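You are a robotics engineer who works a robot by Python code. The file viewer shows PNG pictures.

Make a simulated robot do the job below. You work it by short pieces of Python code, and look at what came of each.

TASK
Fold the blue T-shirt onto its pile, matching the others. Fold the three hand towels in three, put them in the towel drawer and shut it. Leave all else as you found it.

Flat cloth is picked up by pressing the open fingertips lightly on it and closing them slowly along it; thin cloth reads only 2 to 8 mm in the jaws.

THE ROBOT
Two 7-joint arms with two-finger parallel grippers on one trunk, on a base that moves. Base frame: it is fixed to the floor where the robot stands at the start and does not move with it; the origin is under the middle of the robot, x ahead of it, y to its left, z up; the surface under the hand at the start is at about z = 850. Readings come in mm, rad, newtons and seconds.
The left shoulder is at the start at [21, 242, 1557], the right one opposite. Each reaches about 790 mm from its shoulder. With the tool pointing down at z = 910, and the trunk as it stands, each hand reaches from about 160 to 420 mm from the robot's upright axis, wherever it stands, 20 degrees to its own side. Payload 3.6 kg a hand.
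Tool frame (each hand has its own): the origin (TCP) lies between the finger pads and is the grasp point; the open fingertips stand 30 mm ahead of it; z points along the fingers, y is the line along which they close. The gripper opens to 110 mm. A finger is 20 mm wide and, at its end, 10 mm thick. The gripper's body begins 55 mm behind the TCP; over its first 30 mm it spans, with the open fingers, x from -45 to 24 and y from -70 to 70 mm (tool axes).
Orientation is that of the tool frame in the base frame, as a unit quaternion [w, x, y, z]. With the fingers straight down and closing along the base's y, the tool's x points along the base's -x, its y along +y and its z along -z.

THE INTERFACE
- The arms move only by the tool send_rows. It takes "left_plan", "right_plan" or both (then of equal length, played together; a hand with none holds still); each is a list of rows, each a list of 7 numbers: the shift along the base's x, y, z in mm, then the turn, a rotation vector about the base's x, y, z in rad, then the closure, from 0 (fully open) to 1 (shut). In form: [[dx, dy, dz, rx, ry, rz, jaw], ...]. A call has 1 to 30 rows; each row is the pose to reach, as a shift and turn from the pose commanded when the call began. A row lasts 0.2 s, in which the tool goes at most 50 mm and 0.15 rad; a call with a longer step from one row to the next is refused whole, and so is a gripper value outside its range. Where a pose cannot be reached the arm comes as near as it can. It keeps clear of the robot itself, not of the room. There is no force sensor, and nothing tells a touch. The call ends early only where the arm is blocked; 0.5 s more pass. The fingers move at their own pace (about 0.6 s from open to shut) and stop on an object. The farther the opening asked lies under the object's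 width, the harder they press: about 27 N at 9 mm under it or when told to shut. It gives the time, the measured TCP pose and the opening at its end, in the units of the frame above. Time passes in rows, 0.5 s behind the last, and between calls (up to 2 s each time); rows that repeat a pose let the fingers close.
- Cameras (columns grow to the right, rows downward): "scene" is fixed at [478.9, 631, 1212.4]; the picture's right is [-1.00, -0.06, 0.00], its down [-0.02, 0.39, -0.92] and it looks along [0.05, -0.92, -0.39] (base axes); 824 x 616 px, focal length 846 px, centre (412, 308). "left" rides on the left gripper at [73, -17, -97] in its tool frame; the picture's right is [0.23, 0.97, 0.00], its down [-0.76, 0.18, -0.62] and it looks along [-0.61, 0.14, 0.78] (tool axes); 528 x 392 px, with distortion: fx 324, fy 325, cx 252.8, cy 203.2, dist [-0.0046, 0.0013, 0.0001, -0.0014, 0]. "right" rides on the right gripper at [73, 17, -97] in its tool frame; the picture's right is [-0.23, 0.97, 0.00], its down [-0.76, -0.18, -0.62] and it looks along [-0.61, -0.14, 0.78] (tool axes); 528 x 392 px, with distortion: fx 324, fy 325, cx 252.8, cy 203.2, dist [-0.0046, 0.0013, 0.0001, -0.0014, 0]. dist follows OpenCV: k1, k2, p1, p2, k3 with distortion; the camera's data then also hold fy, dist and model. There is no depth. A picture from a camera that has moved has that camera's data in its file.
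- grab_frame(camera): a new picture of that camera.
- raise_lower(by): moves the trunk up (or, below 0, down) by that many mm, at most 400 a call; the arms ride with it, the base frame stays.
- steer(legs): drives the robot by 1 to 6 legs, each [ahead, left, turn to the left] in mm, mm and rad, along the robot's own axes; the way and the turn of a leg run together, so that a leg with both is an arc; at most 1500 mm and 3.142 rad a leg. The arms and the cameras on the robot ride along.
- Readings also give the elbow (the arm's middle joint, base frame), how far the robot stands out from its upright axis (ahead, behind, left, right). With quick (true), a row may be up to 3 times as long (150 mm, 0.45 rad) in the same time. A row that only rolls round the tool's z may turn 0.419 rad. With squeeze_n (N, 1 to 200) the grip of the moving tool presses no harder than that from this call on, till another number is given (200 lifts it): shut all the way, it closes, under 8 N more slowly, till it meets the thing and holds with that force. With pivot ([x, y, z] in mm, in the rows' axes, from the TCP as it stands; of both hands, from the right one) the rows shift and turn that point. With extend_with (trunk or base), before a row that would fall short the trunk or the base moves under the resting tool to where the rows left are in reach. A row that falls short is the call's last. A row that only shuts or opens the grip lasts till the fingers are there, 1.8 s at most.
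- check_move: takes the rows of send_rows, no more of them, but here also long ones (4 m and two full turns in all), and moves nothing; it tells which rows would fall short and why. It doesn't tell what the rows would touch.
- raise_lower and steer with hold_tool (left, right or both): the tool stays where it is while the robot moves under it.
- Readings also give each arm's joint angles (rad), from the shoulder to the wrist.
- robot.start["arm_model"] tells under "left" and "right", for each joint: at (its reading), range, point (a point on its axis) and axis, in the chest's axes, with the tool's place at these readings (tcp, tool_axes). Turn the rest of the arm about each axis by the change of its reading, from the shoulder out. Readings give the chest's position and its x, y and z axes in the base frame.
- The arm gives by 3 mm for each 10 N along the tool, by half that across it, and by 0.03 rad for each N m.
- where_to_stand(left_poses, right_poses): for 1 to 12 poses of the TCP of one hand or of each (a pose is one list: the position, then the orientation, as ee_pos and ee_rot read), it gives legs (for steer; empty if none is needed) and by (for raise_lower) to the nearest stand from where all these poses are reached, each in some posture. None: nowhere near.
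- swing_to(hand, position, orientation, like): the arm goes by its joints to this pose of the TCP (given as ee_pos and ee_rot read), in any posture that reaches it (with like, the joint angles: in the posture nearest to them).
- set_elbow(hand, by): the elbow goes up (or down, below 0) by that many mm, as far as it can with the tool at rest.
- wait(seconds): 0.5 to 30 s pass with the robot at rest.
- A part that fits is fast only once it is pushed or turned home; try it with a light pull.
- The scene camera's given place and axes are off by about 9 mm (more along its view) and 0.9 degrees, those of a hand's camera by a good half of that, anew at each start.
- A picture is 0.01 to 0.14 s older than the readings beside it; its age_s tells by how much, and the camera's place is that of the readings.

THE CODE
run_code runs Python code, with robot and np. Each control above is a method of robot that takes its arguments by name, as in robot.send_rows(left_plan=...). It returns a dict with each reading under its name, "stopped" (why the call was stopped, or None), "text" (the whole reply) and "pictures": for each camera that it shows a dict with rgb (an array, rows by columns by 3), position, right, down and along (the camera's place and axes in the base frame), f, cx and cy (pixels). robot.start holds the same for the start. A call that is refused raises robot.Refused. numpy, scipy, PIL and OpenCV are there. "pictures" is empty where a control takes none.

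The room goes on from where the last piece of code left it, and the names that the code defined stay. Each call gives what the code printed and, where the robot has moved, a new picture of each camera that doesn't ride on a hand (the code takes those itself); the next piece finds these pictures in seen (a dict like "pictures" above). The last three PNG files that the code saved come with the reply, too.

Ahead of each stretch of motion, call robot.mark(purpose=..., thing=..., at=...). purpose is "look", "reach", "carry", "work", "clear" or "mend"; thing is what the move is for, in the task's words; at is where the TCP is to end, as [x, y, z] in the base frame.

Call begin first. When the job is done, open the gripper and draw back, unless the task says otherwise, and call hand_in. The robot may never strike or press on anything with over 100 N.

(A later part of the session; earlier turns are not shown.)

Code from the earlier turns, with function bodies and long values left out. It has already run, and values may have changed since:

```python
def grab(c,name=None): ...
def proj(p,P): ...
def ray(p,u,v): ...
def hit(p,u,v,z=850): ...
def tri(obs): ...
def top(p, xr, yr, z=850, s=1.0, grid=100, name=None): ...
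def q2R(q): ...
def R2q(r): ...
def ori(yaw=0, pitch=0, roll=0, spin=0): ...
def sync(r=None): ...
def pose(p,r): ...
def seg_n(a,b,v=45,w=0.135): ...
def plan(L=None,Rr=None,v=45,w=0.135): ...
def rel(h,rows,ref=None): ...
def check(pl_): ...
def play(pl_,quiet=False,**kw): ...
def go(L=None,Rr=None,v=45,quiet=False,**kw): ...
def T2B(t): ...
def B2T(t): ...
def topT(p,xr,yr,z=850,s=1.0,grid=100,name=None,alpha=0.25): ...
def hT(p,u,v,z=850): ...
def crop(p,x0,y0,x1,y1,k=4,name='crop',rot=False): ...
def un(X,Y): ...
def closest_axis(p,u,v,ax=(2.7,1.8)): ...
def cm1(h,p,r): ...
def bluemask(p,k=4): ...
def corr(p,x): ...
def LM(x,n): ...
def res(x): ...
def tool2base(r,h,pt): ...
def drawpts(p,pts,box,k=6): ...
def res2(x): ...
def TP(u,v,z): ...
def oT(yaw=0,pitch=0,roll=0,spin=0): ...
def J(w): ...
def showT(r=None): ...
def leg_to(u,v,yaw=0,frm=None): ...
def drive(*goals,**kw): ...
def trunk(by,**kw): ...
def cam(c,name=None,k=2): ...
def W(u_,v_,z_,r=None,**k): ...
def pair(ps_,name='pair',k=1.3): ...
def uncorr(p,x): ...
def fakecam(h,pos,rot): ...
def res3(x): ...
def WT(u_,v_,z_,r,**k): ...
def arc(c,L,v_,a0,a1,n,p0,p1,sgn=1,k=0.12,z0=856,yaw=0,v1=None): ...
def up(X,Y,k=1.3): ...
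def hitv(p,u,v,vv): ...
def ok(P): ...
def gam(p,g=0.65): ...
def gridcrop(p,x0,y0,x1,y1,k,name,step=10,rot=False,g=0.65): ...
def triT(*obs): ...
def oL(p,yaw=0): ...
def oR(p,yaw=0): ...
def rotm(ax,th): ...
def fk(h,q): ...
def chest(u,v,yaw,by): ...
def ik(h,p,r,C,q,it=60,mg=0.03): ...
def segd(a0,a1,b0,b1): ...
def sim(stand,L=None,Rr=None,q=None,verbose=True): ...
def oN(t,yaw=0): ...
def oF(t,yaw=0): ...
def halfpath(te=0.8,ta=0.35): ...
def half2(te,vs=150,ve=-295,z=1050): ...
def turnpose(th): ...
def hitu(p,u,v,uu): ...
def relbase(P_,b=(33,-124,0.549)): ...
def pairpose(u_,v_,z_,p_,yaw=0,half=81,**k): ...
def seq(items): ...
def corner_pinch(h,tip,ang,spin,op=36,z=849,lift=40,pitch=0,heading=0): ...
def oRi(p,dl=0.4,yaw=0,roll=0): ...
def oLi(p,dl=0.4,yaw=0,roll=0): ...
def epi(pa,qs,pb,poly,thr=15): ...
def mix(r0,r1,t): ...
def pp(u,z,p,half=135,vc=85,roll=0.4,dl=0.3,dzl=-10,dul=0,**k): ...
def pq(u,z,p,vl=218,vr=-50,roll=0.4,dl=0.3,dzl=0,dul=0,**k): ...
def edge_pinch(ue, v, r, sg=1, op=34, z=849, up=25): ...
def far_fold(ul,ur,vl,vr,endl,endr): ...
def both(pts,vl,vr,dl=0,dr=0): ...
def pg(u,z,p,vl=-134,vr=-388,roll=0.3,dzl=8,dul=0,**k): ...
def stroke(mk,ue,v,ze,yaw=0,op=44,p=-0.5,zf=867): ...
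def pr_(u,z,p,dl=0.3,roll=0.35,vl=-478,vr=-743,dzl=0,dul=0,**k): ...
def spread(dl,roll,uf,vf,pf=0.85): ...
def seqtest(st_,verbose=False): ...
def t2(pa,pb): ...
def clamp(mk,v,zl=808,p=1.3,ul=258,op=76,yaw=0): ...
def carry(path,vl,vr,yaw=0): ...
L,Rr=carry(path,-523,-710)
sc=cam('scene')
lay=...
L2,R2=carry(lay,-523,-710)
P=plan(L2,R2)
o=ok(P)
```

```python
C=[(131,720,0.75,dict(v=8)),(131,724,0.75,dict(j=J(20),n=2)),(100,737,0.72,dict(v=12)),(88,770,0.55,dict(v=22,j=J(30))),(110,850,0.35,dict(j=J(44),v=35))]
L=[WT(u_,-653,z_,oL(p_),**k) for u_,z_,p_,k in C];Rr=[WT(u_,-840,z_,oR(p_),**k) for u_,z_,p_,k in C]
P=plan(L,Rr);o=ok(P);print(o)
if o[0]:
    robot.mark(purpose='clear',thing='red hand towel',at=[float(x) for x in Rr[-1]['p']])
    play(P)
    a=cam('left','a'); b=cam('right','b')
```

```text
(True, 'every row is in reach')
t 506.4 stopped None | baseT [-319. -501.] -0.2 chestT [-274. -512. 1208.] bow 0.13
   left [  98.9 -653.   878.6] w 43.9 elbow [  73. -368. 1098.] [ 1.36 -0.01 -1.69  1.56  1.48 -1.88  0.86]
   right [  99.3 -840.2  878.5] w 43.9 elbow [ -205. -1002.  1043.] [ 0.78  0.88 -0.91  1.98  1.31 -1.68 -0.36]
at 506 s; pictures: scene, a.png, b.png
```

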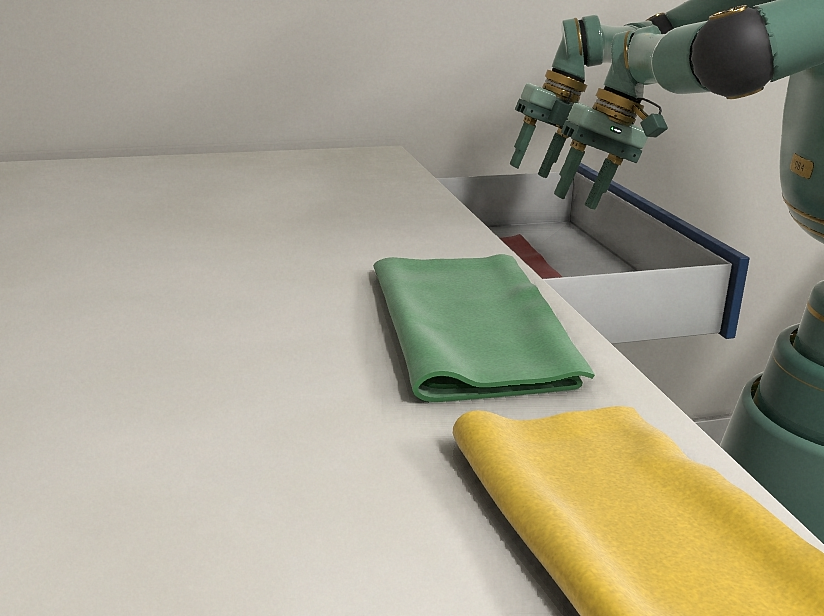

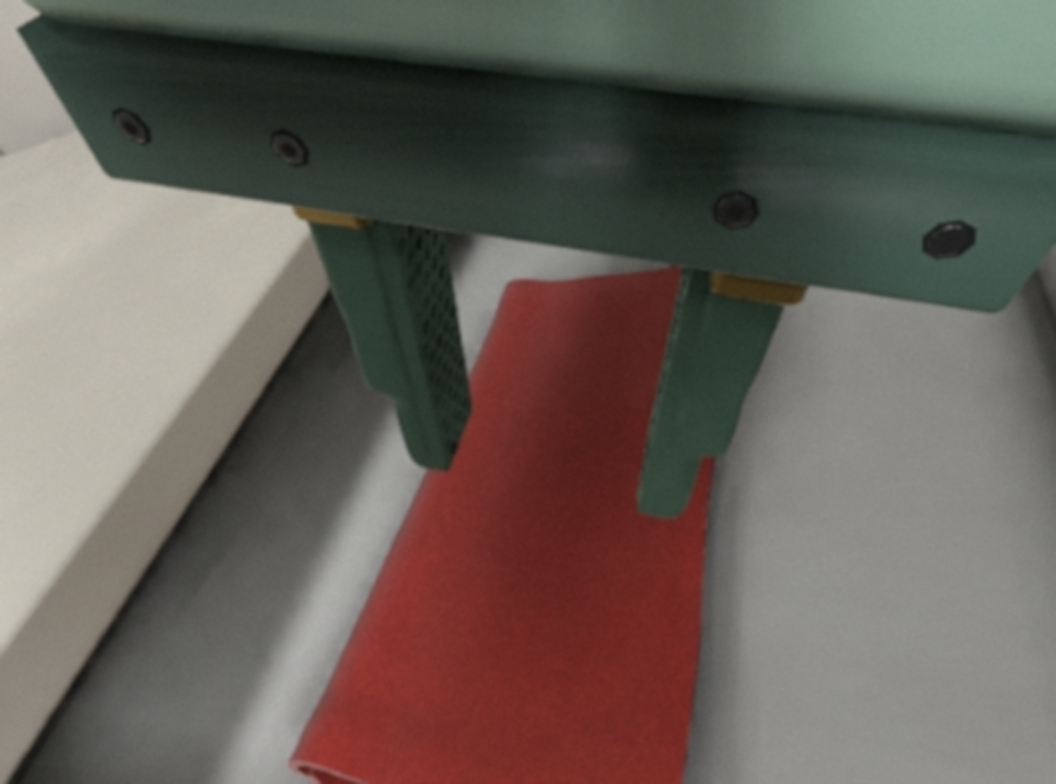

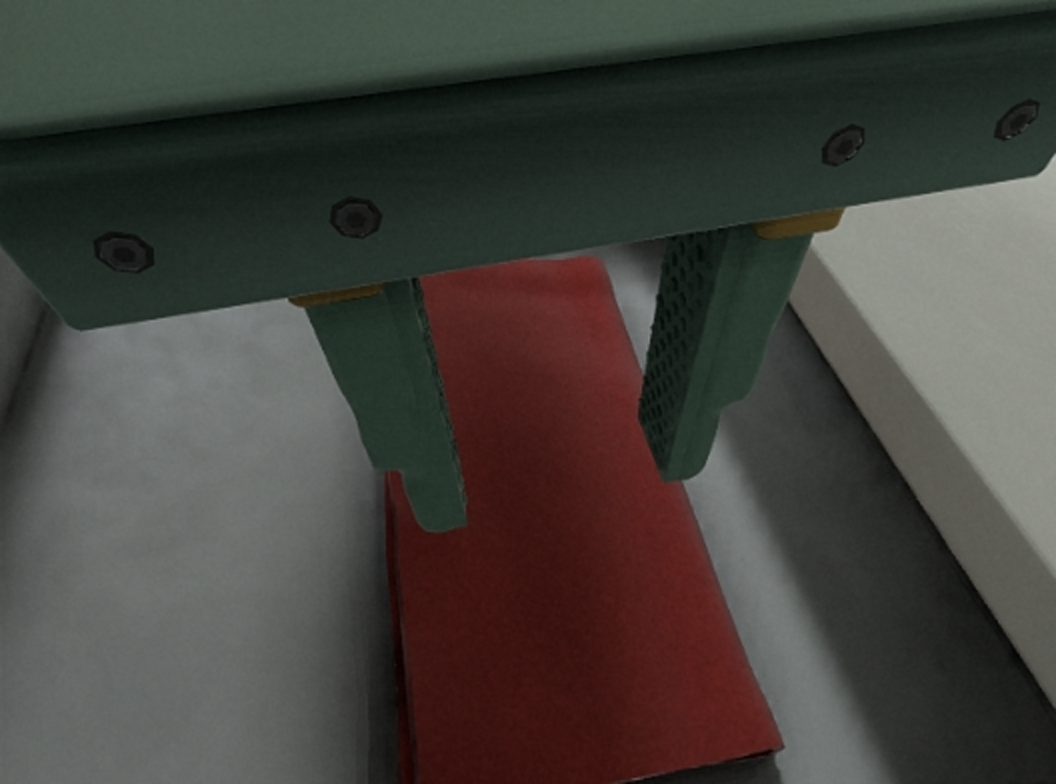

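```python
print('red far',hT(a,*un(292,766),722).round(),hT(b,*un(783,748),715).round(),hT(b,*un(600,258),722).round(),'near',hT(a,*un(685,780),718).round(),hT(b,*un(402,780),712).round(),hT(b,*un(420,780),720).round())
def pivot(mk,v,ut,zt,p,op,**k):
    # pose with the upper/far fingertip's inner corner at (ut,zt)
    return WT(ut-op/2*np.cos(p),v,zt-op/2*np.sin(p),mk(p),j=J(op),**k)
def dragseq(mk,v0,v1,u0,op=90):
    return [pivot(mk,v0,u0,900,0,op,v_=0) if 0 else pivot(mk,v0,u0,900,0,op),pivot(mk,v0,u0,856,0,op),pivot(mk,v1,281,856,0,op),pivot(mk,v1,278,885,0.1,op),pivot(mk,v1,268,890,0.6,op),pivot(mk,v1,270,890,1.0,op),pivot(mk,v1,282,890,1.3,op)]
L=dragseq(oL,-180,-180,378);Rr=dragseq(oR,-364,-364,356)
for st_ in [(-205,-220,-0.2,-350),(-220,-230,-0.2,-350)]:
    print(st_);sim(st_,L,Rr)
```

```text
red far [ 251. -590.  722.] [ 250. -891.  715.] [ 256. -582.  722.] near [  95. -614.  718.] [  92. -874.  712.] [  96. -876.  720.]
(-205, -220, -0.2, -350)
0  l e  0 q[ 1.5  0.5 -1.5  1.6  1.9 -1.9  0.2] el[ 206.   80. 1138.] r e  1 q[ 1.2  0.1 -1.1  1.3  1.8 -2.2 -0. ] el[  90. -546. 1076.] gap 185
1  l e  0 q[ 1.4  0.5 -1.5  1.5  1.8 -1.8  0.2] el[ 201.   75. 1112.] r e  0 q[ 1.2  0.1 -1.1  1.2  1.6 -2.1 -0.1] el[  80. -537. 1053.] gap 185
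2  l e  0 q[ 1.3  0.6 -1.6  1.9  1.8 -1.8  0.5] el[ 192.  104. 1111.] r e  0 q[ 1.1  0.3 -1.2  1.6  1.8 -2.2  0.2] el[  51. -582. 1033.] gap 184
3  l e  0 q[ 1.4  0.6 -1.6  2.   1.8 -1.8  0.6] el[ 195.  108. 1125.] r e  0 q[ 1.1  0.3 -1.2  1.8  1.7 -2.2  0.3] el[  49. -596. 1039.] gap 184
4  l e  0 q[ 1.3  0.6 -1.8  2.2  1.2 -2.1  1.1] el[ 190.   93. 1095.] r e  0 q[ 0.8  0.5 -1.2  2.1  0.9 -1.9  0.2] el[ -18. -618.  986.] gap 184
5  l e  0 q[ 1.2  0.5 -2.   2.2  0.8 -2.4  1.3] el[ 175.   73. 1052.] r e  0 q[ 0.7  0.5 -1.4  2.1  0.2 -1.6  0.2] el[ -53. -631.  971.] gap 184
6  l e  0 q[ 1.1  0.4 -2.1  2.   0.6 -2.5  1.5] el[ 164.   59. 1030.] r e  0 q[ 0.7  0.5 -1.5  1.9 -0.3 -1.4  0.4] el[ -59. -623.  962.] gap 184
(-220, -230, -0.2, -350)
0  l e  0 q[ 1.5  0.5 -1.5  1.5  1.9 -1.9  0.2] el[ 191.   72. 1138.] r e  0 q[ 1.3  0.1 -1.1  1.2  1.8 -2.2 -0.1] el[  82. -536. 1082.] gap 185
1  l e  0 q[ 1.4  0.5 -1.5  1.4  1.8 -1.8  0.1] el[ 186.   66. 1113.] r e  0 q[ 1.2  0.1 -1.1  1.1  1.6 -2.1 -0.2] el[  73. -528. 1060.] gap 185
2  l e  0 q[ 1.3  0.6 -1.6  1.9  1.8 -1.8  0.4] el[ 175.  101. 1112.] r e  0 q[ 1.1  0.2 -1.1  1.5  1.7 -2.2  0.1] el[  44. -577. 1035.] gap 184
3  l e  0 q[ 1.4  0.7 -1.6  2.   1.8 -1.8  0.6] el[ 177.  106. 1126.] r e  0 q[ 1.1  0.3 -1.2  1.7  1.7 -2.2  0.2] el[  42. -591. 1041.] gap 184
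4  l e  0 q[ 1.3  0.6 -1.8  2.2  1.2 -2.   1. ] el[ 169.   99. 1094.] r e  0 q[ 0.8  0.4 -1.2  2.   0.9 -1.9  0.2] el[ -21. -617.  988.] gap 184
5  l e  0 q[ 1.2  0.5 -1.9  2.2  0.7 -2.2  1.2] el[ 154.   82. 1052.] r e  0 q[ 0.7  0.5 -1.4  2.   0.2 -1.6  0.2] el[ -55. -630.  971.] gap 184
6  l e  0 q[ 1.1  0.5 -2.   2.   0.4 -2.3  1.3] el[ 145.   67. 1030.] r e  0 q[ 0.7  0.5 -1.5  1.8 -0.3 -1.4  0.4] el[ -61. -622.  962.] gap 184
at 506 s; pictures: none, as the robot has not moved
```

```python
robot.mark(purpose='reach',thing='green hand towel',at=[float(x) for x in TP(311,-364,886)])
L=[WT(160,-560,910,oL(0.2),j=J(70)),WT(224,-456,912,oL(0),j=J(90))];Rr=[WT(150,-745,910,oR(0.2),j=J(70)),WT(202,-640,912,oR(0),j=J(90))]
P=plan(L,Rr);o=ok(P);print(o)
if o[0]:
    play(P,quiet=True)
    drive((-210,-225,-0.2))
    a=cam('left','a'); b=cam('right','b')
```

```text
(True, 'every row is in reach')
t 511.1 stopped None | baseT [-212. -227.] -0.202 chestT [-165. -234. 1208.] bow 0.13
   left [ 331.5 -177.7  942.1] w 89.8 elbow [ 197.   79. 1141.] [ 1.46  0.55 -1.44  1.55  1.97 -1.9   0.22]
   right [ 310.3 -360.9  942.2] w 89.8 elbow [  90. -547. 1095.] [ 1.3   0.13 -1.17  1.25  1.84 -2.17 -0.02]
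at 511 s; pictures: scene, a.png, b.png
```

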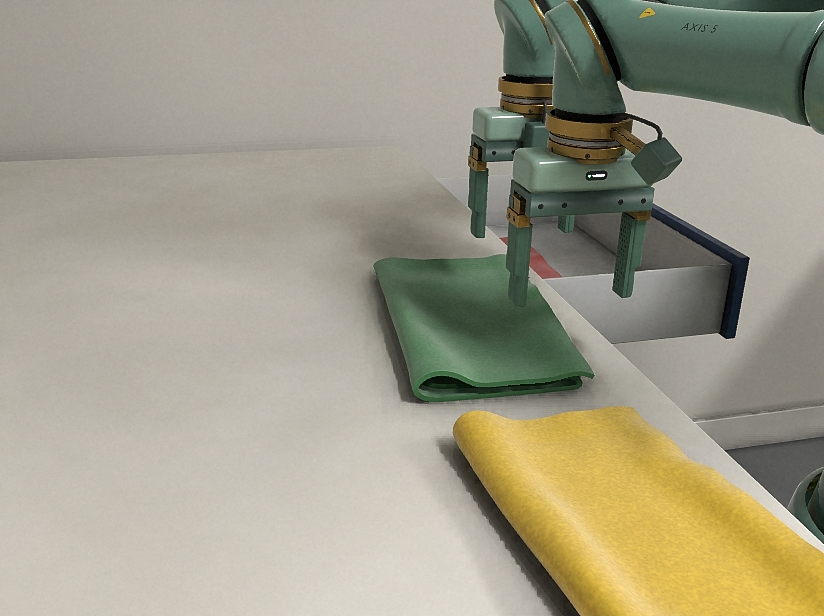

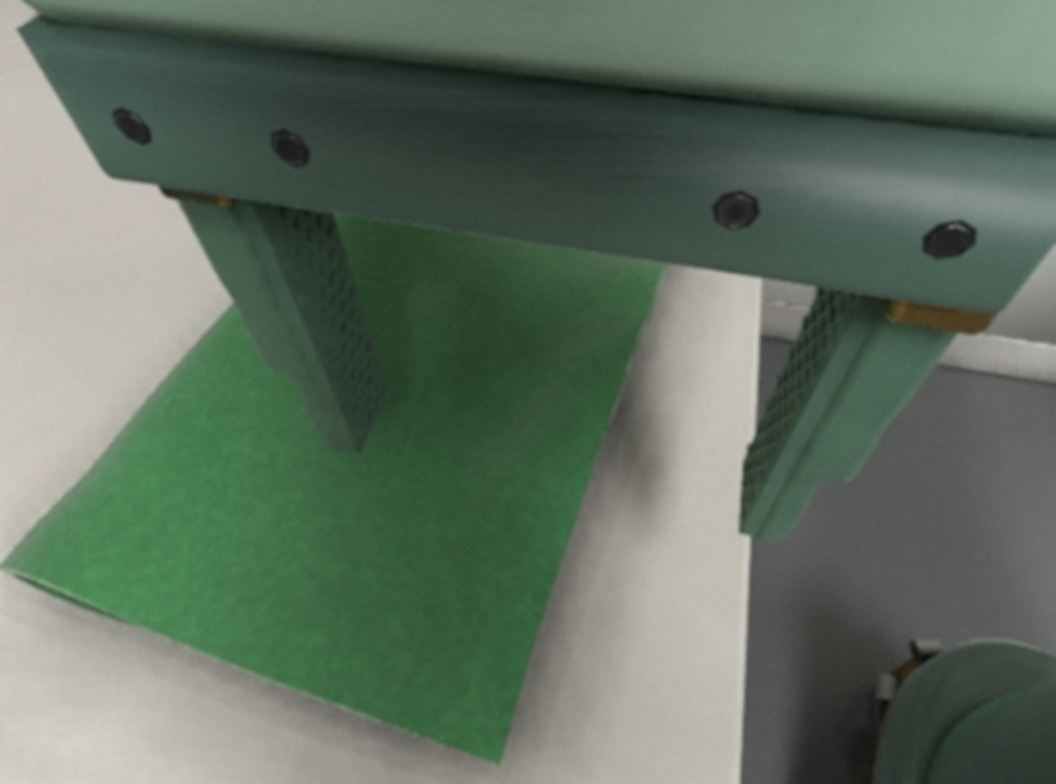

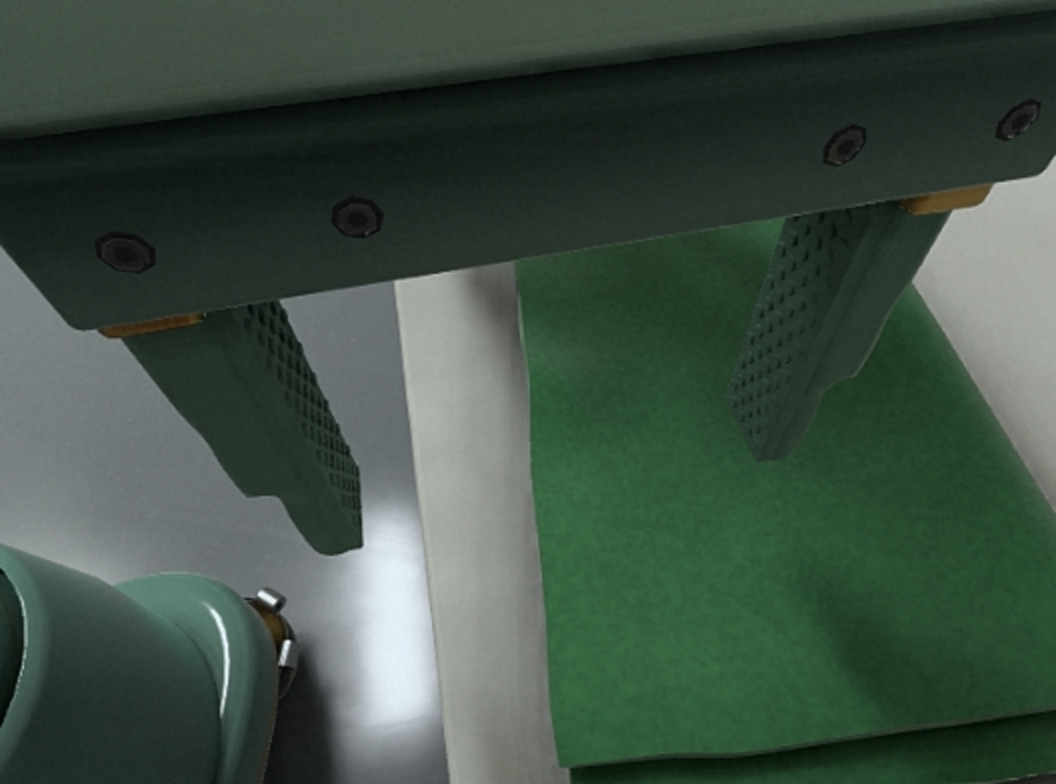

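```python
print('L flap',[hT(a,*un(*x),870).round() for x in [(499,763),(560,570),(610,420),(660,275)]],'far',hT(a,*un(3,567),868).round())
print('L table',[hT(a,*un(*x),850).round() for x in [(742,780),(760,285)]])
print('R flap',[hT(b,*un(*x),870).round() for x in [(558,766),(535,520),(517,270)]],'nose',hT(b,*un(570,778),858).round())
print('R table',[hT(b,*un(*x),850).round() for x in [(450,780),(395,285)]])
sc=cam('scene');print('scene nose',hitv(sc,582,384,-122).round(),'flap',hitv(sc,594,377,-122).round(),'far',hitv(sc,413,390,-122).round())
```

```text
L flap [array([ 327., -120.,  870.]), array([ 323., -169.,  870.]), array([ 318., -223.,  870.]), array([ 311., -296.,  870.])] far [ 478. -134.  868.]
L table [array([ 266., -133.,  850.]), array([ 267., -322.,  850.])]
R flap [array([ 297., -413.,  870.]), array([ 305., -349.,  870.]), array([ 321., -239.,  870.])] nose [ 300. -414.  858.]
R table [array([ 269., -407.,  850.]), array([ 270., -214.,  850.])]
scene nose [ 342. -122.  858.] flap [ 332. -122.  864.] far [ 491. -122.  872.]
at 511 s; pictures: none, as the robot has not moved
```

```python
def dragseq(mk,v0,v1,u0,op=90,ue=281):
    X=[pivot(mk,v0,u0,880,0,op),pivot(mk,v0,u0,856,0,op),pivot(mk,v1,ue,856,0,op),pivot(mk,v1,ue-1,884,0.1,op),pivot(mk,v1,268,890,0.6,op),pivot(mk,v1,270,890,1.0,op),pivot(mk,v1,282,890,1.3,op)]
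    for w_,s_ in zip(X,(25,12,15,15,30,30,25)): w_['v']=s_
    return X
L=dragseq(oL,-176,-175,380);Rr=dragseq(oR,-364,-365,356)
P=plan(L,Rr);o=ok(P);print(o,len(P['left']))
if o[0]:
    play(plan(L[:2],Rr[:2]),quiet=True)
    robot.mark(purpose='carry',thing='green hand towel',at=[float(x) for x in Rr[2]['p']])
    play(plan(L[2:],Rr[2:]))
    a=cam('left','a'); b=cam('right','b')
```

```text
(True, 'every row is in reach') 23
t 517.3 stopped None | baseT [-212. -227.] -0.202 chestT [-166. -235. 1208.] bow 0.13
   left [ 242.3 -174.4  855. ] w 89.8 elbow [ 148.   74. 1027.] [ 1.08  0.48 -2.02  1.97  0.42 -2.34  1.34]
   right [ 240.7 -366.4  855.1] w 89.8 elbow [ -46. -628.  976.] [ 0.78  0.48 -1.58  1.86 -0.26 -1.46  0.51]
at 517 s; pictures: scene, a.png, b.png
```

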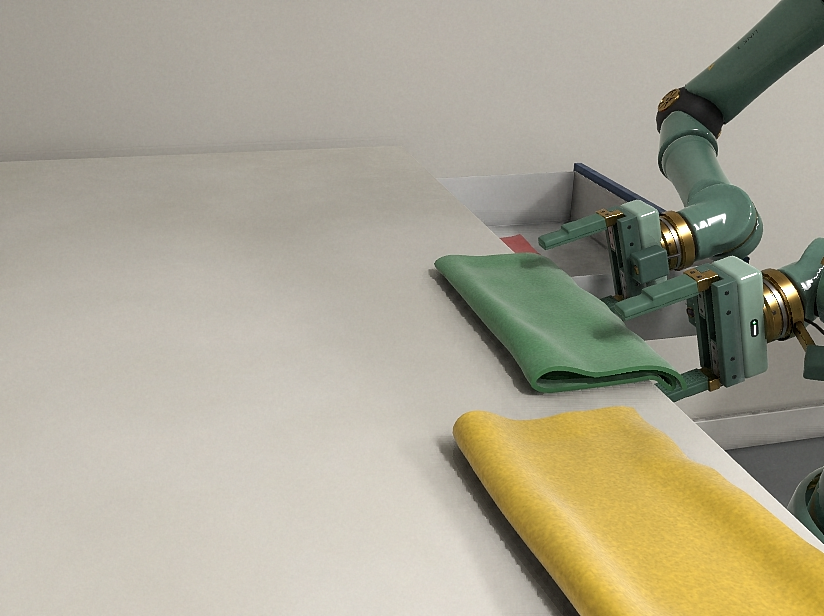

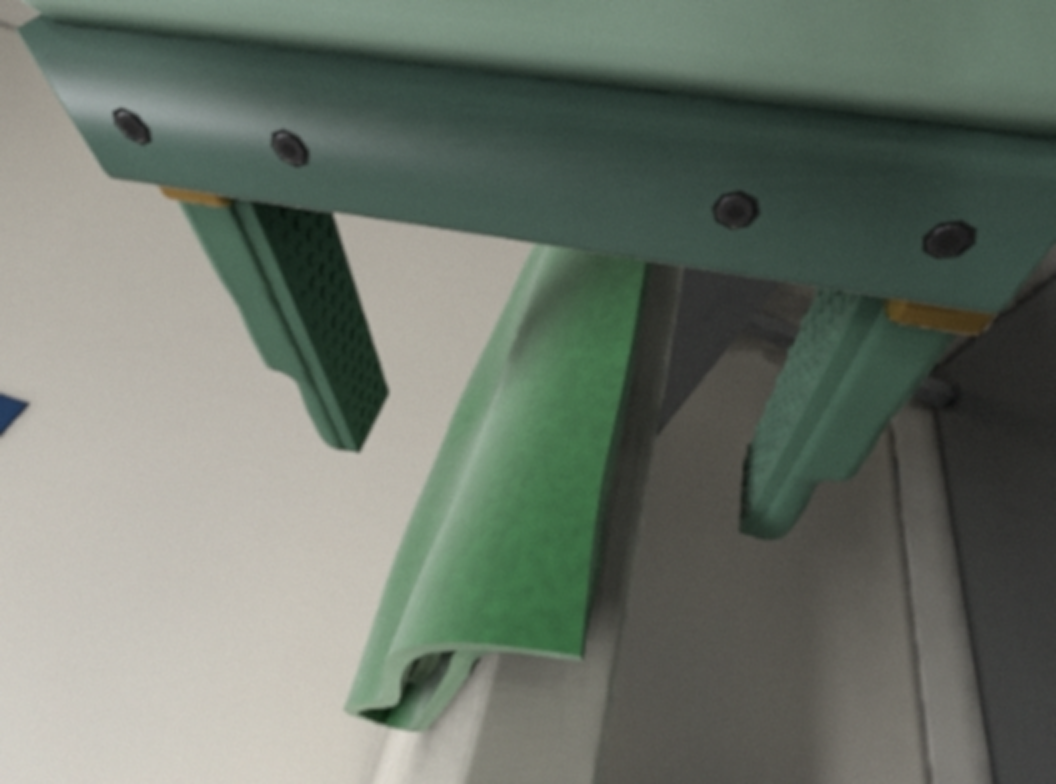

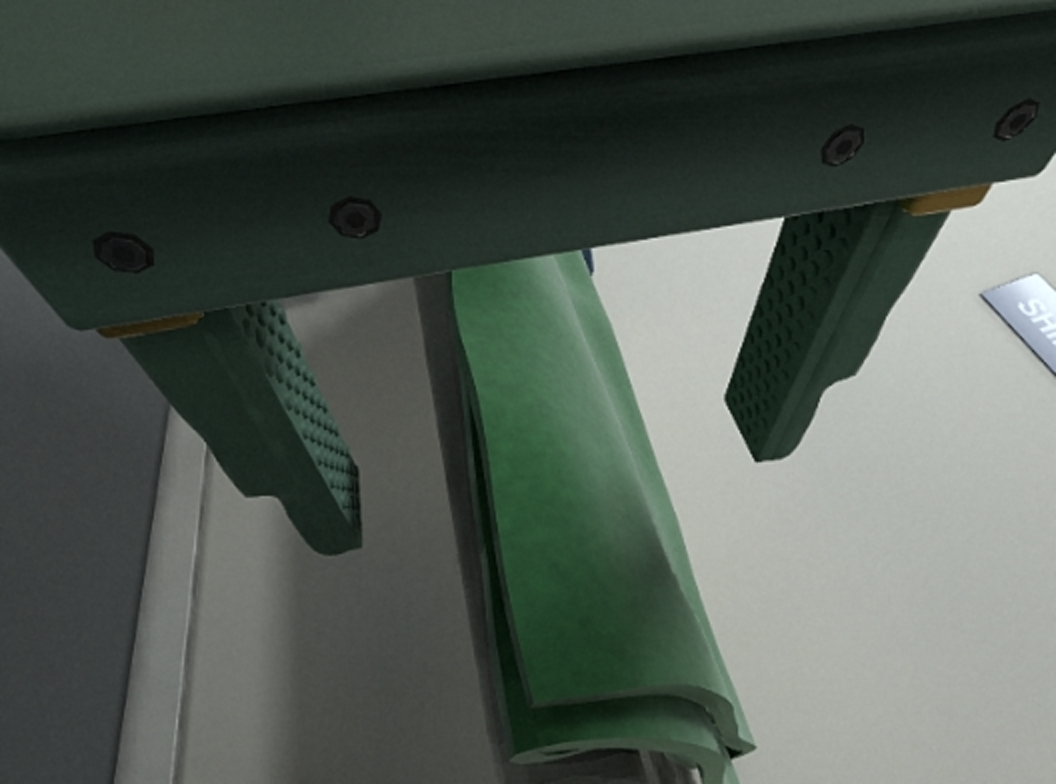

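```python
sc=cam('scene');gridcrop(sc,500,300,740,420,4,'c',20,False,1.0)
print('scene nose',hitv(sc,677,385,-122).round(),'flap',hitv(sc,684,388,-122).round(),'table edge',hitv(sc,652,384,-122).round(),'far',hitv(sc,530,381,-122).round())
print('tri left corner',triT((sc,684,388),(a,*un(582,657))))
print('R corner',hitv(b,*un(533,705),-415).round(),'nose',hitv(b,*un(512,757),-420).round())
```

```text
scene nose [ 250. -122.  845.] flap [ 242. -122.  841.] table edge [ 275. -122.  850.] far [ 390. -122.  868.]
tri left corner (array([ 239., -126.,  836.]), [[0.6, 2.3], [4.5, 5.4]])
R corner [ 251. -415.  834.] nose [ 262. -420.  825.]
at 517 s; pictures: c.png
```

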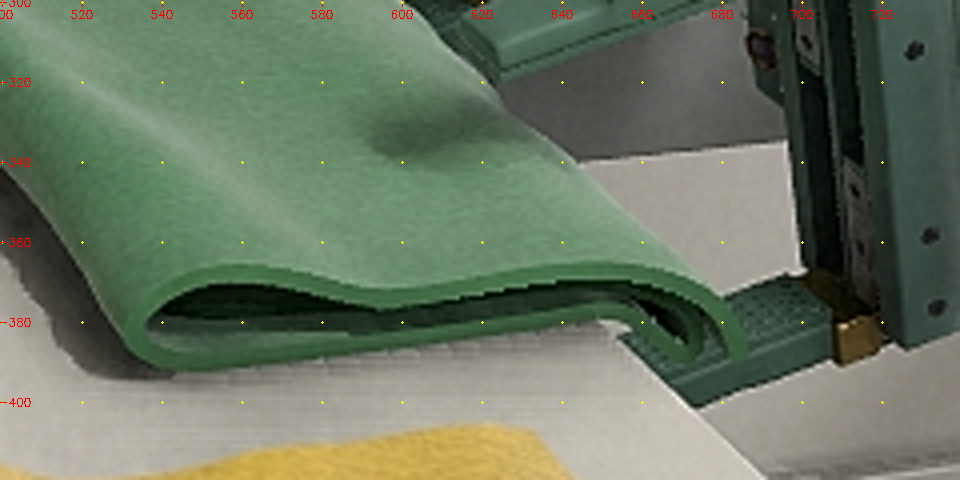

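```python
def closeseq(mk,v,p=1.3):
    r=mk(p)
    return [WT(269,v,851,r,j=J(62),n=2),WT(258,v,862,r,j=J(28),n=3),WT(259,v,861,r,j=1,n=3),dict(n=1)]
P=plan(closeseq(oL,-175),closeseq(oR,-365));o=ok(P);print(o)
if o[0]:
    robot.mark(purpose='reach',thing='green hand towel',at=[float(x) for x in TP(230,-365,869)])
    play(P)
    a=cam('left','a'); b=cam('right','b')
```

```text
(True, 'every row is in reach')
t 520.4 stopped None | baseT [-212. -227.] -0.202 chestT [-166. -235. 1208.] bow 0.13
   left [ 231.  -173.8  868.8] w 11.2 elbow [ 142.   80. 1023.] [ 1.05  0.5  -1.98  2.04  0.44 -2.4   1.32]
   right [ 229.9 -366.2  870. ] w 7.6 elbow [ -47. -633.  979.] [ 0.79  0.51 -1.59  1.94 -0.22 -1.52  0.49]
at 520 s; pictures: scene, a.png, b.png
```

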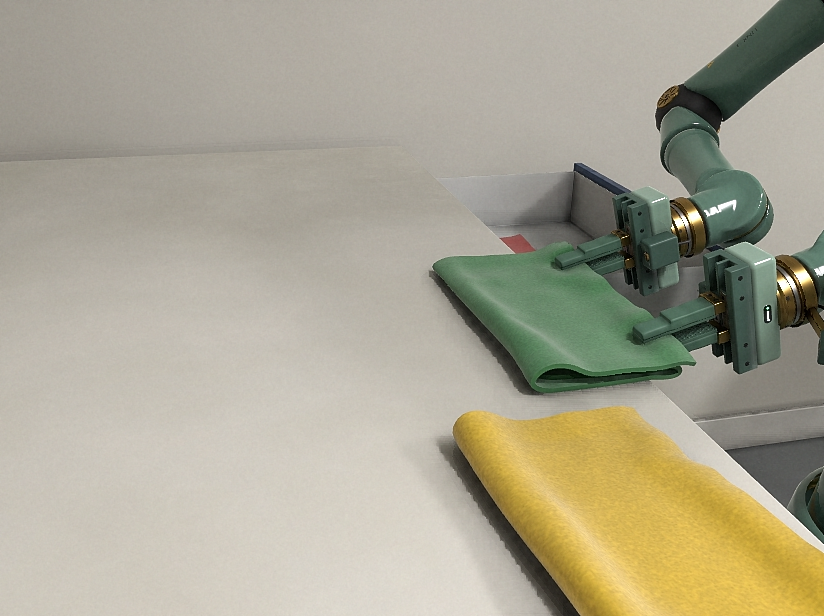

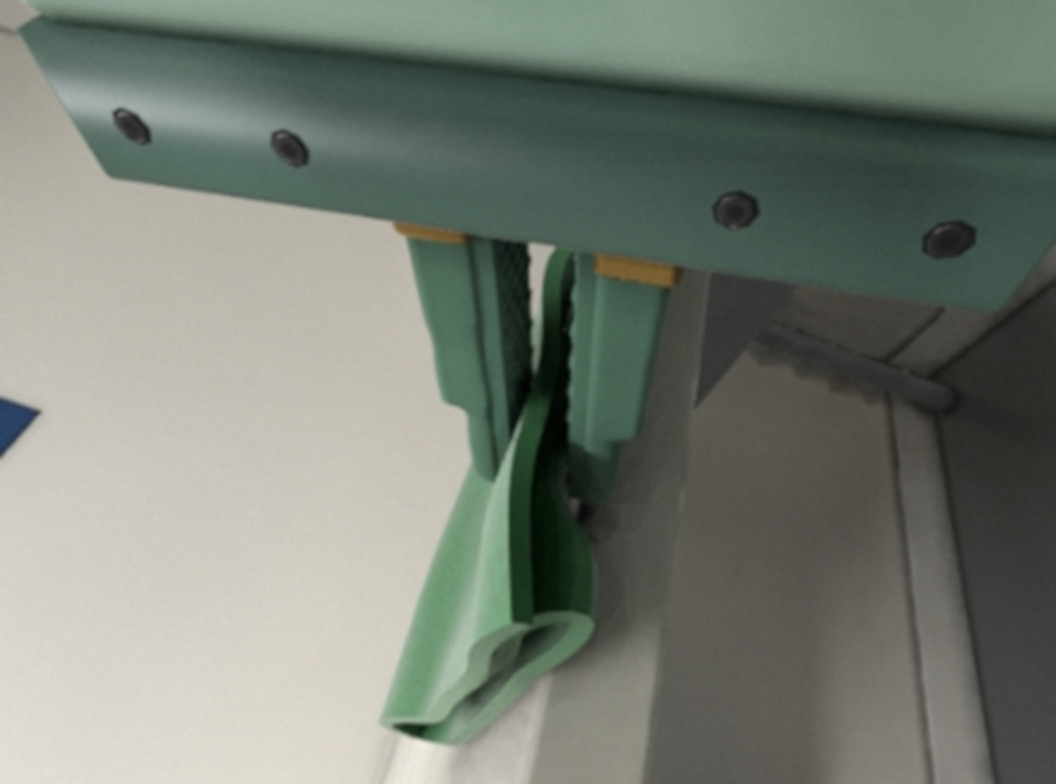

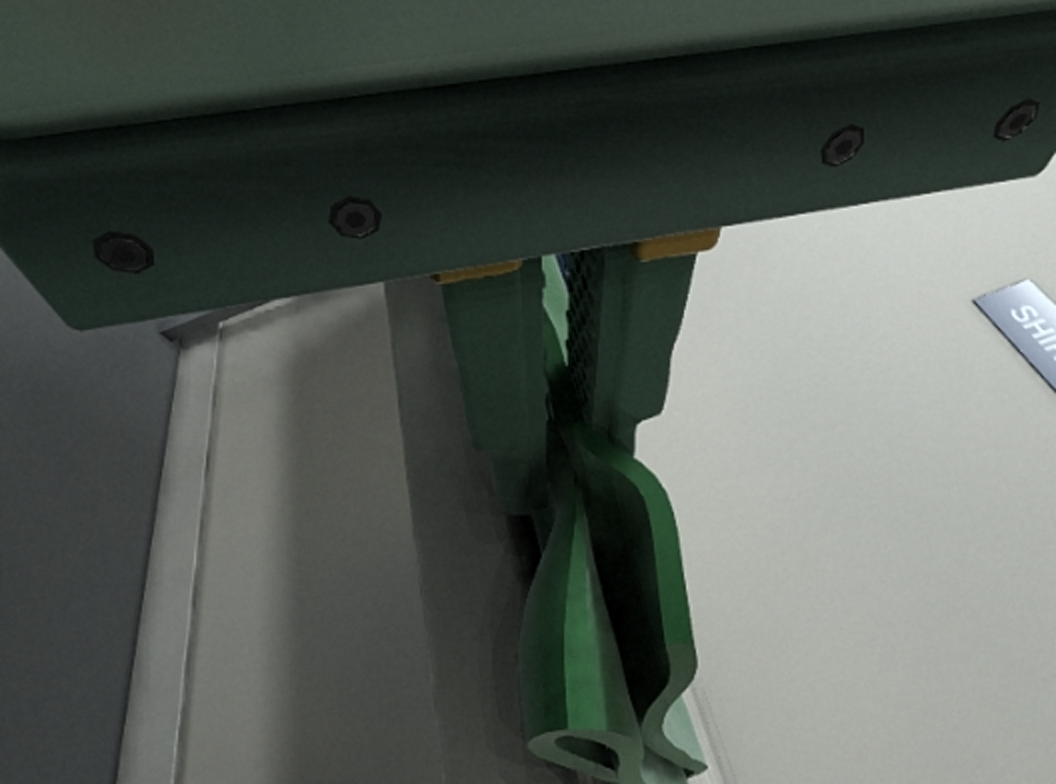

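```python
path=[(252,0,885,1.15,22),(238,0,925,0.95,28),(215,-10,958,0.8,25)]
L,Rr=carry(path,-175,-365);P=plan(L,Rr);o=ok(P);print(o)
if o[0]:
    robot.mark(purpose='carry',thing='green hand towel',at=[float(x) for x in TP(105,-831,762)])
    play(P)
    a=cam('left','a'); b=cam('right','b')
```

```text
(True, 'every row is in reach')
t 522.2 stopped None | baseT [-212. -227.] -0.202 chestT [-166. -235. 1207.] bow 0.13
   left [ 194.2 -183.9  979.1] w 7.9 elbow [ 175.   78. 1074.] [ 1.22  0.53 -1.55  2.46  1.62 -2.84  1.52]
   right [ 192.9 -375.7  979.5] w 7.4 elbow [ -22. -627.  991.] [ 0.83  0.46 -1.11  2.35  0.95 -2.2   0.28]
at 523 s; pictures: scene, a.png, b.png
```

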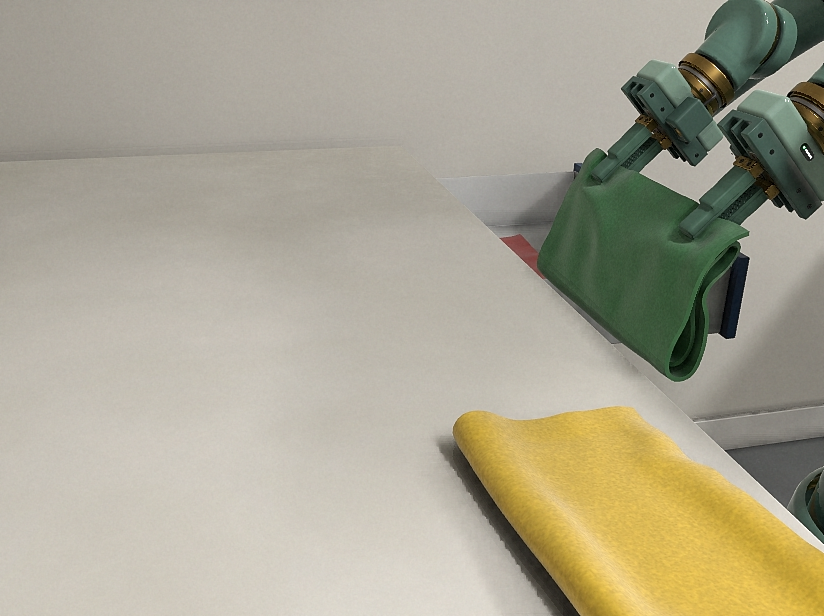

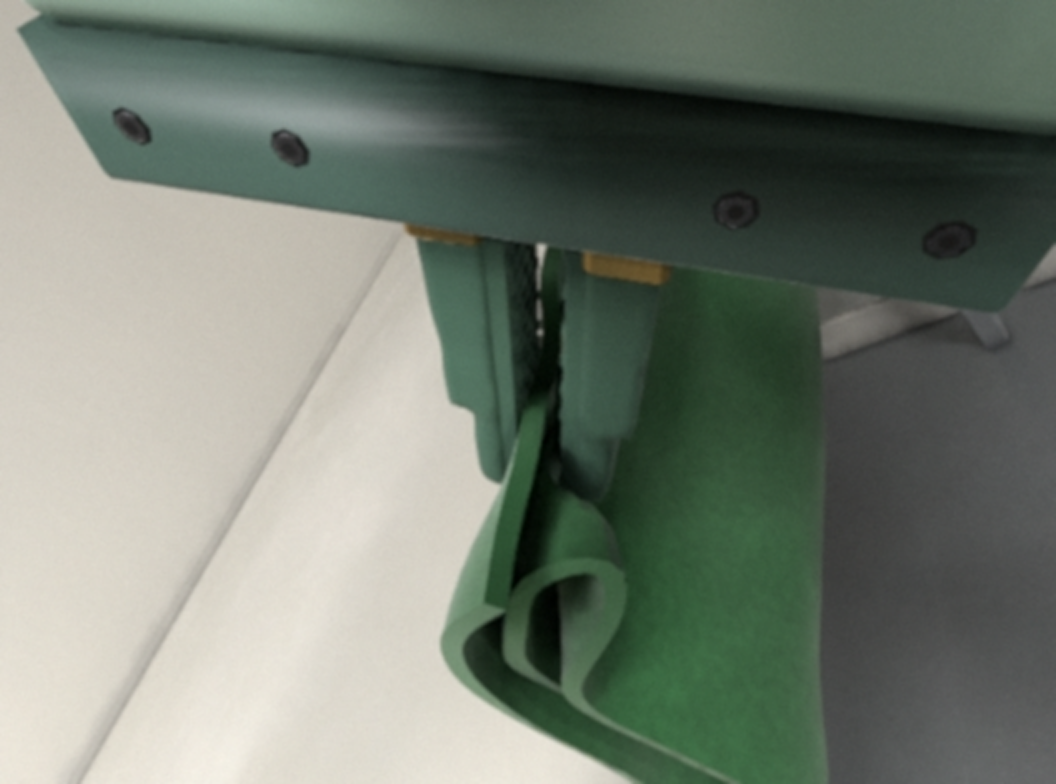

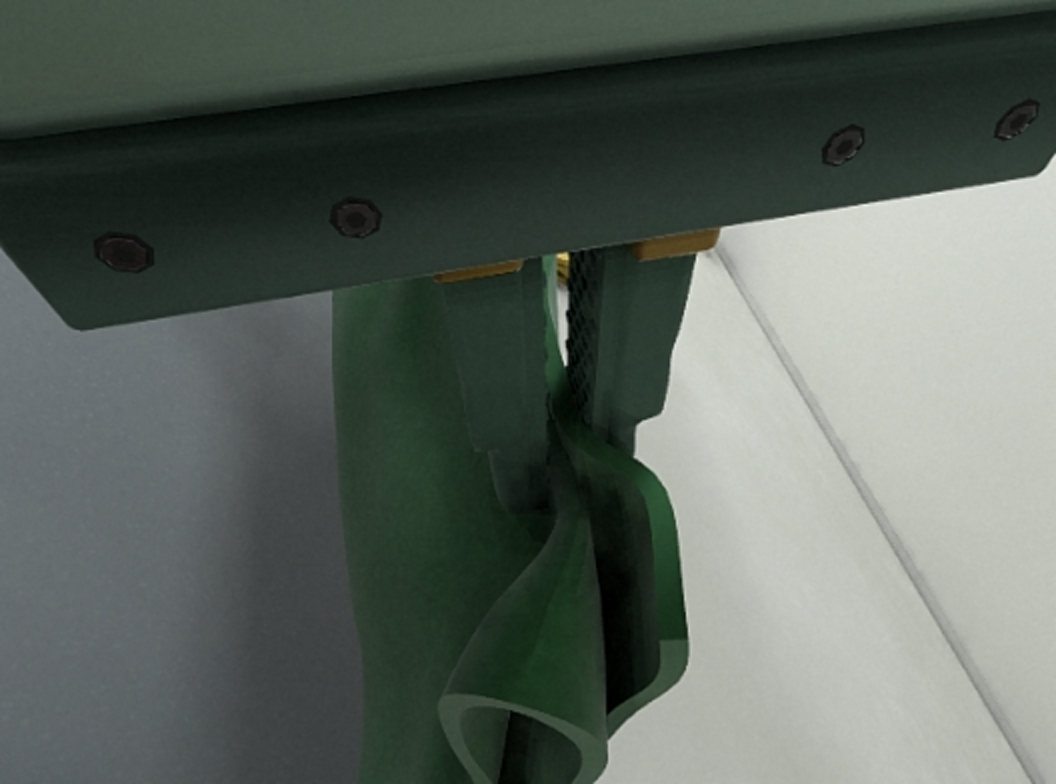

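```python
sc=cam('scene');print('bottom',hitv(sc,679,381,-132).round(),'tips',hitv(sc,688,236,-185).round())
drive((-319,-501,-0.2))
path=[(165,-560+175,955,0.8,32),(215,-641+175,915,0.78,30),(222,-641+175,865,0.77,22)]
L,Rr=carry(path,-175,-365);P=plan(L,Rr);o=ok(P);print(o)
if o[0]:
    play(P)
    a=cam('left','a'); b=cam('right','b')
```

```text
bottom [ 242. -132.  843.] tips [ 219. -185.  961.]
t 527.2 stopped None | baseT [-314. -492.] -0.188 chestT [-272. -506. 1208.] bow 0.13
   left [  88.3 -454.4  978.8] w 7.9 elbow [  67. -192. 1074.] [ 1.22  0.53 -1.55  2.45  1.61 -2.84  1.51]
   right [  87.2 -646.2  979.2] w 7.4 elbow [-128. -897.  992.] [ 0.83  0.46 -1.12  2.35  0.95 -2.2   0.28]
(True, 'every row is in reach')
t 529.9 stopped None | baseT [-314. -492.] -0.188 chestT [-272. -505. 1207.] bow 0.13
   left [ 201.  -639.7  885.8] w 7.9 elbow [  63. -354. 1068.] [ 1.25  0.   -1.62  1.42  0.96 -1.87  0.73]
   right [ 201.8 -829.6  886.3] w 7.4 elbow [-179. -980. 1035.] [ 0.83  0.8  -1.    1.8   0.8  -1.15 -0.48]
at 530 s; pictures: scene, a.png, b.png
```

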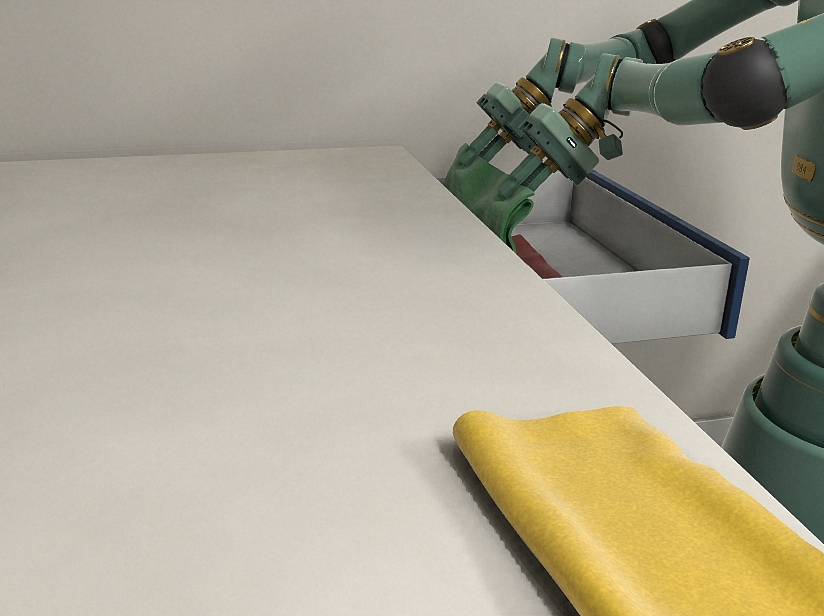

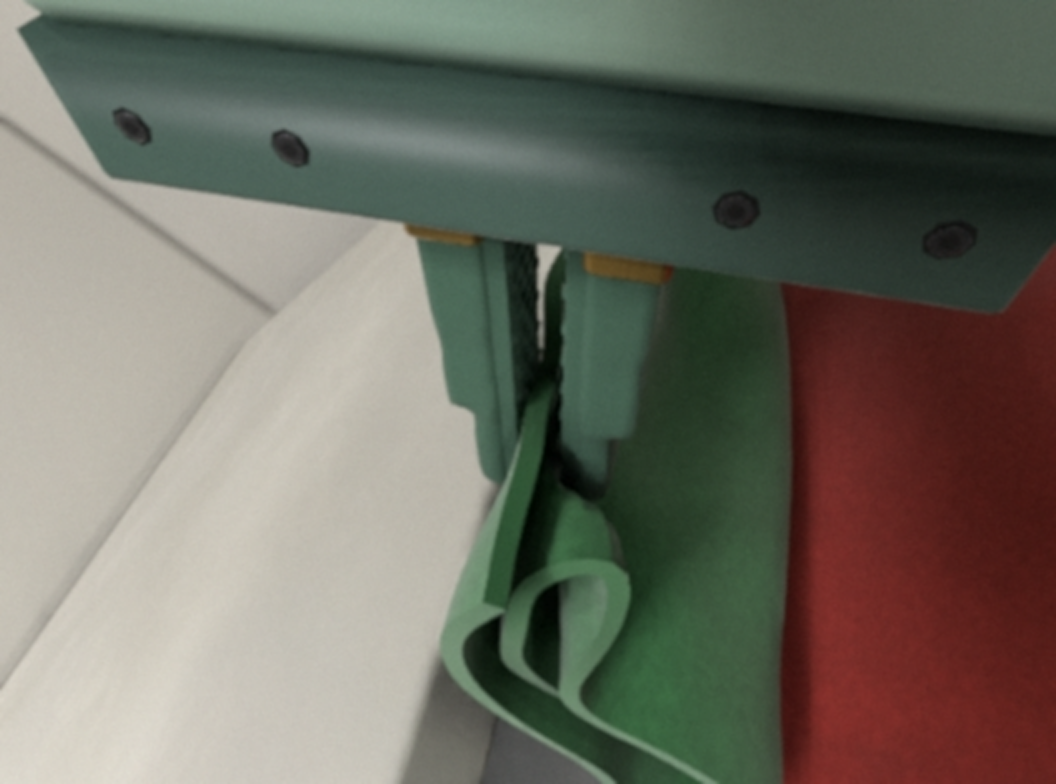

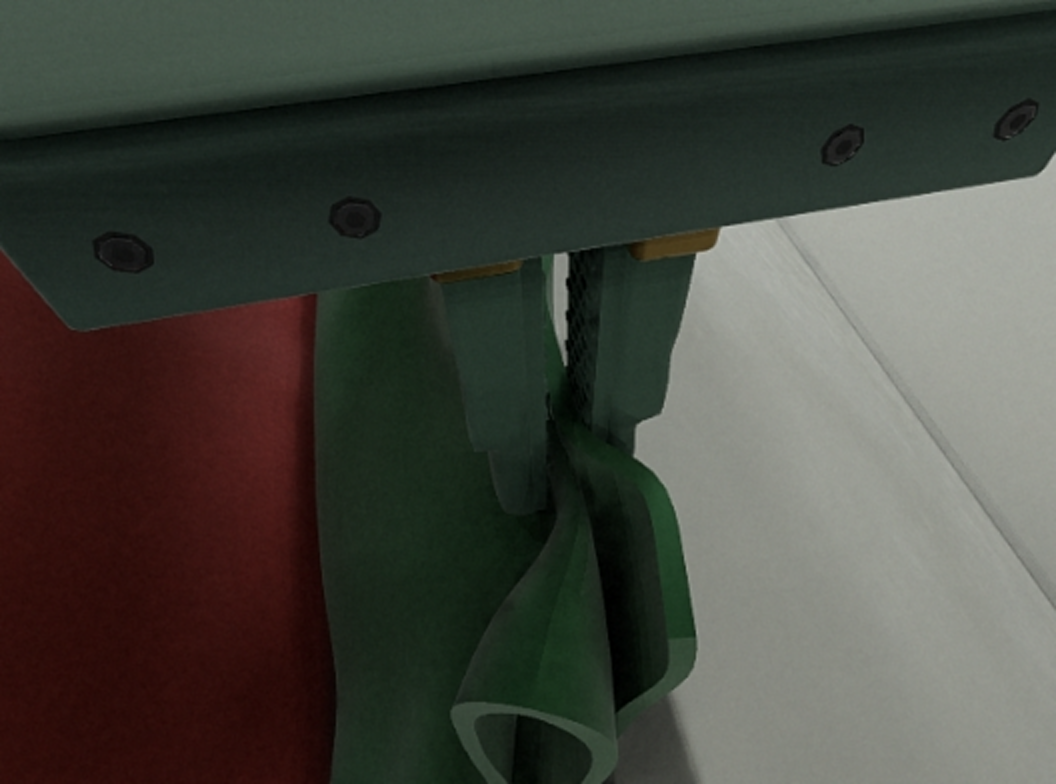

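```python
lay=[(214,0,848,0.77,14),(201,0,832,0.76,12),(173,0,810,0.75,16),(146,0,776,0.75,18),(128,0,742,0.75,14)]
L2,R2=carry(lay,-640,-830);P=plan(L2,R2);o=ok(P);print(o)
if o[0]: play(P)
a=cam('left','a'); b=cam('right','b')
```

```text
(True, 'every row is in reach')
t 535.3 stopped None | baseT [-314. -492.] -0.188 chestT [-272. -505. 1208.] bow 0.129
   left [ 107.3 -639.6  764.6] w 7.9 elbow [  13. -371. 1005.] [ 1.02 -0.09 -1.83  1.32  0.76 -1.81  0.93]
   right [ 107.9 -829.1  764.2] w 7.4 elbow [-251. -977. 1000.] [ 0.48  0.84 -1.02  1.8   0.36 -0.9  -0.35]
at 535 s; pictures: scene, a.png, b.png
```

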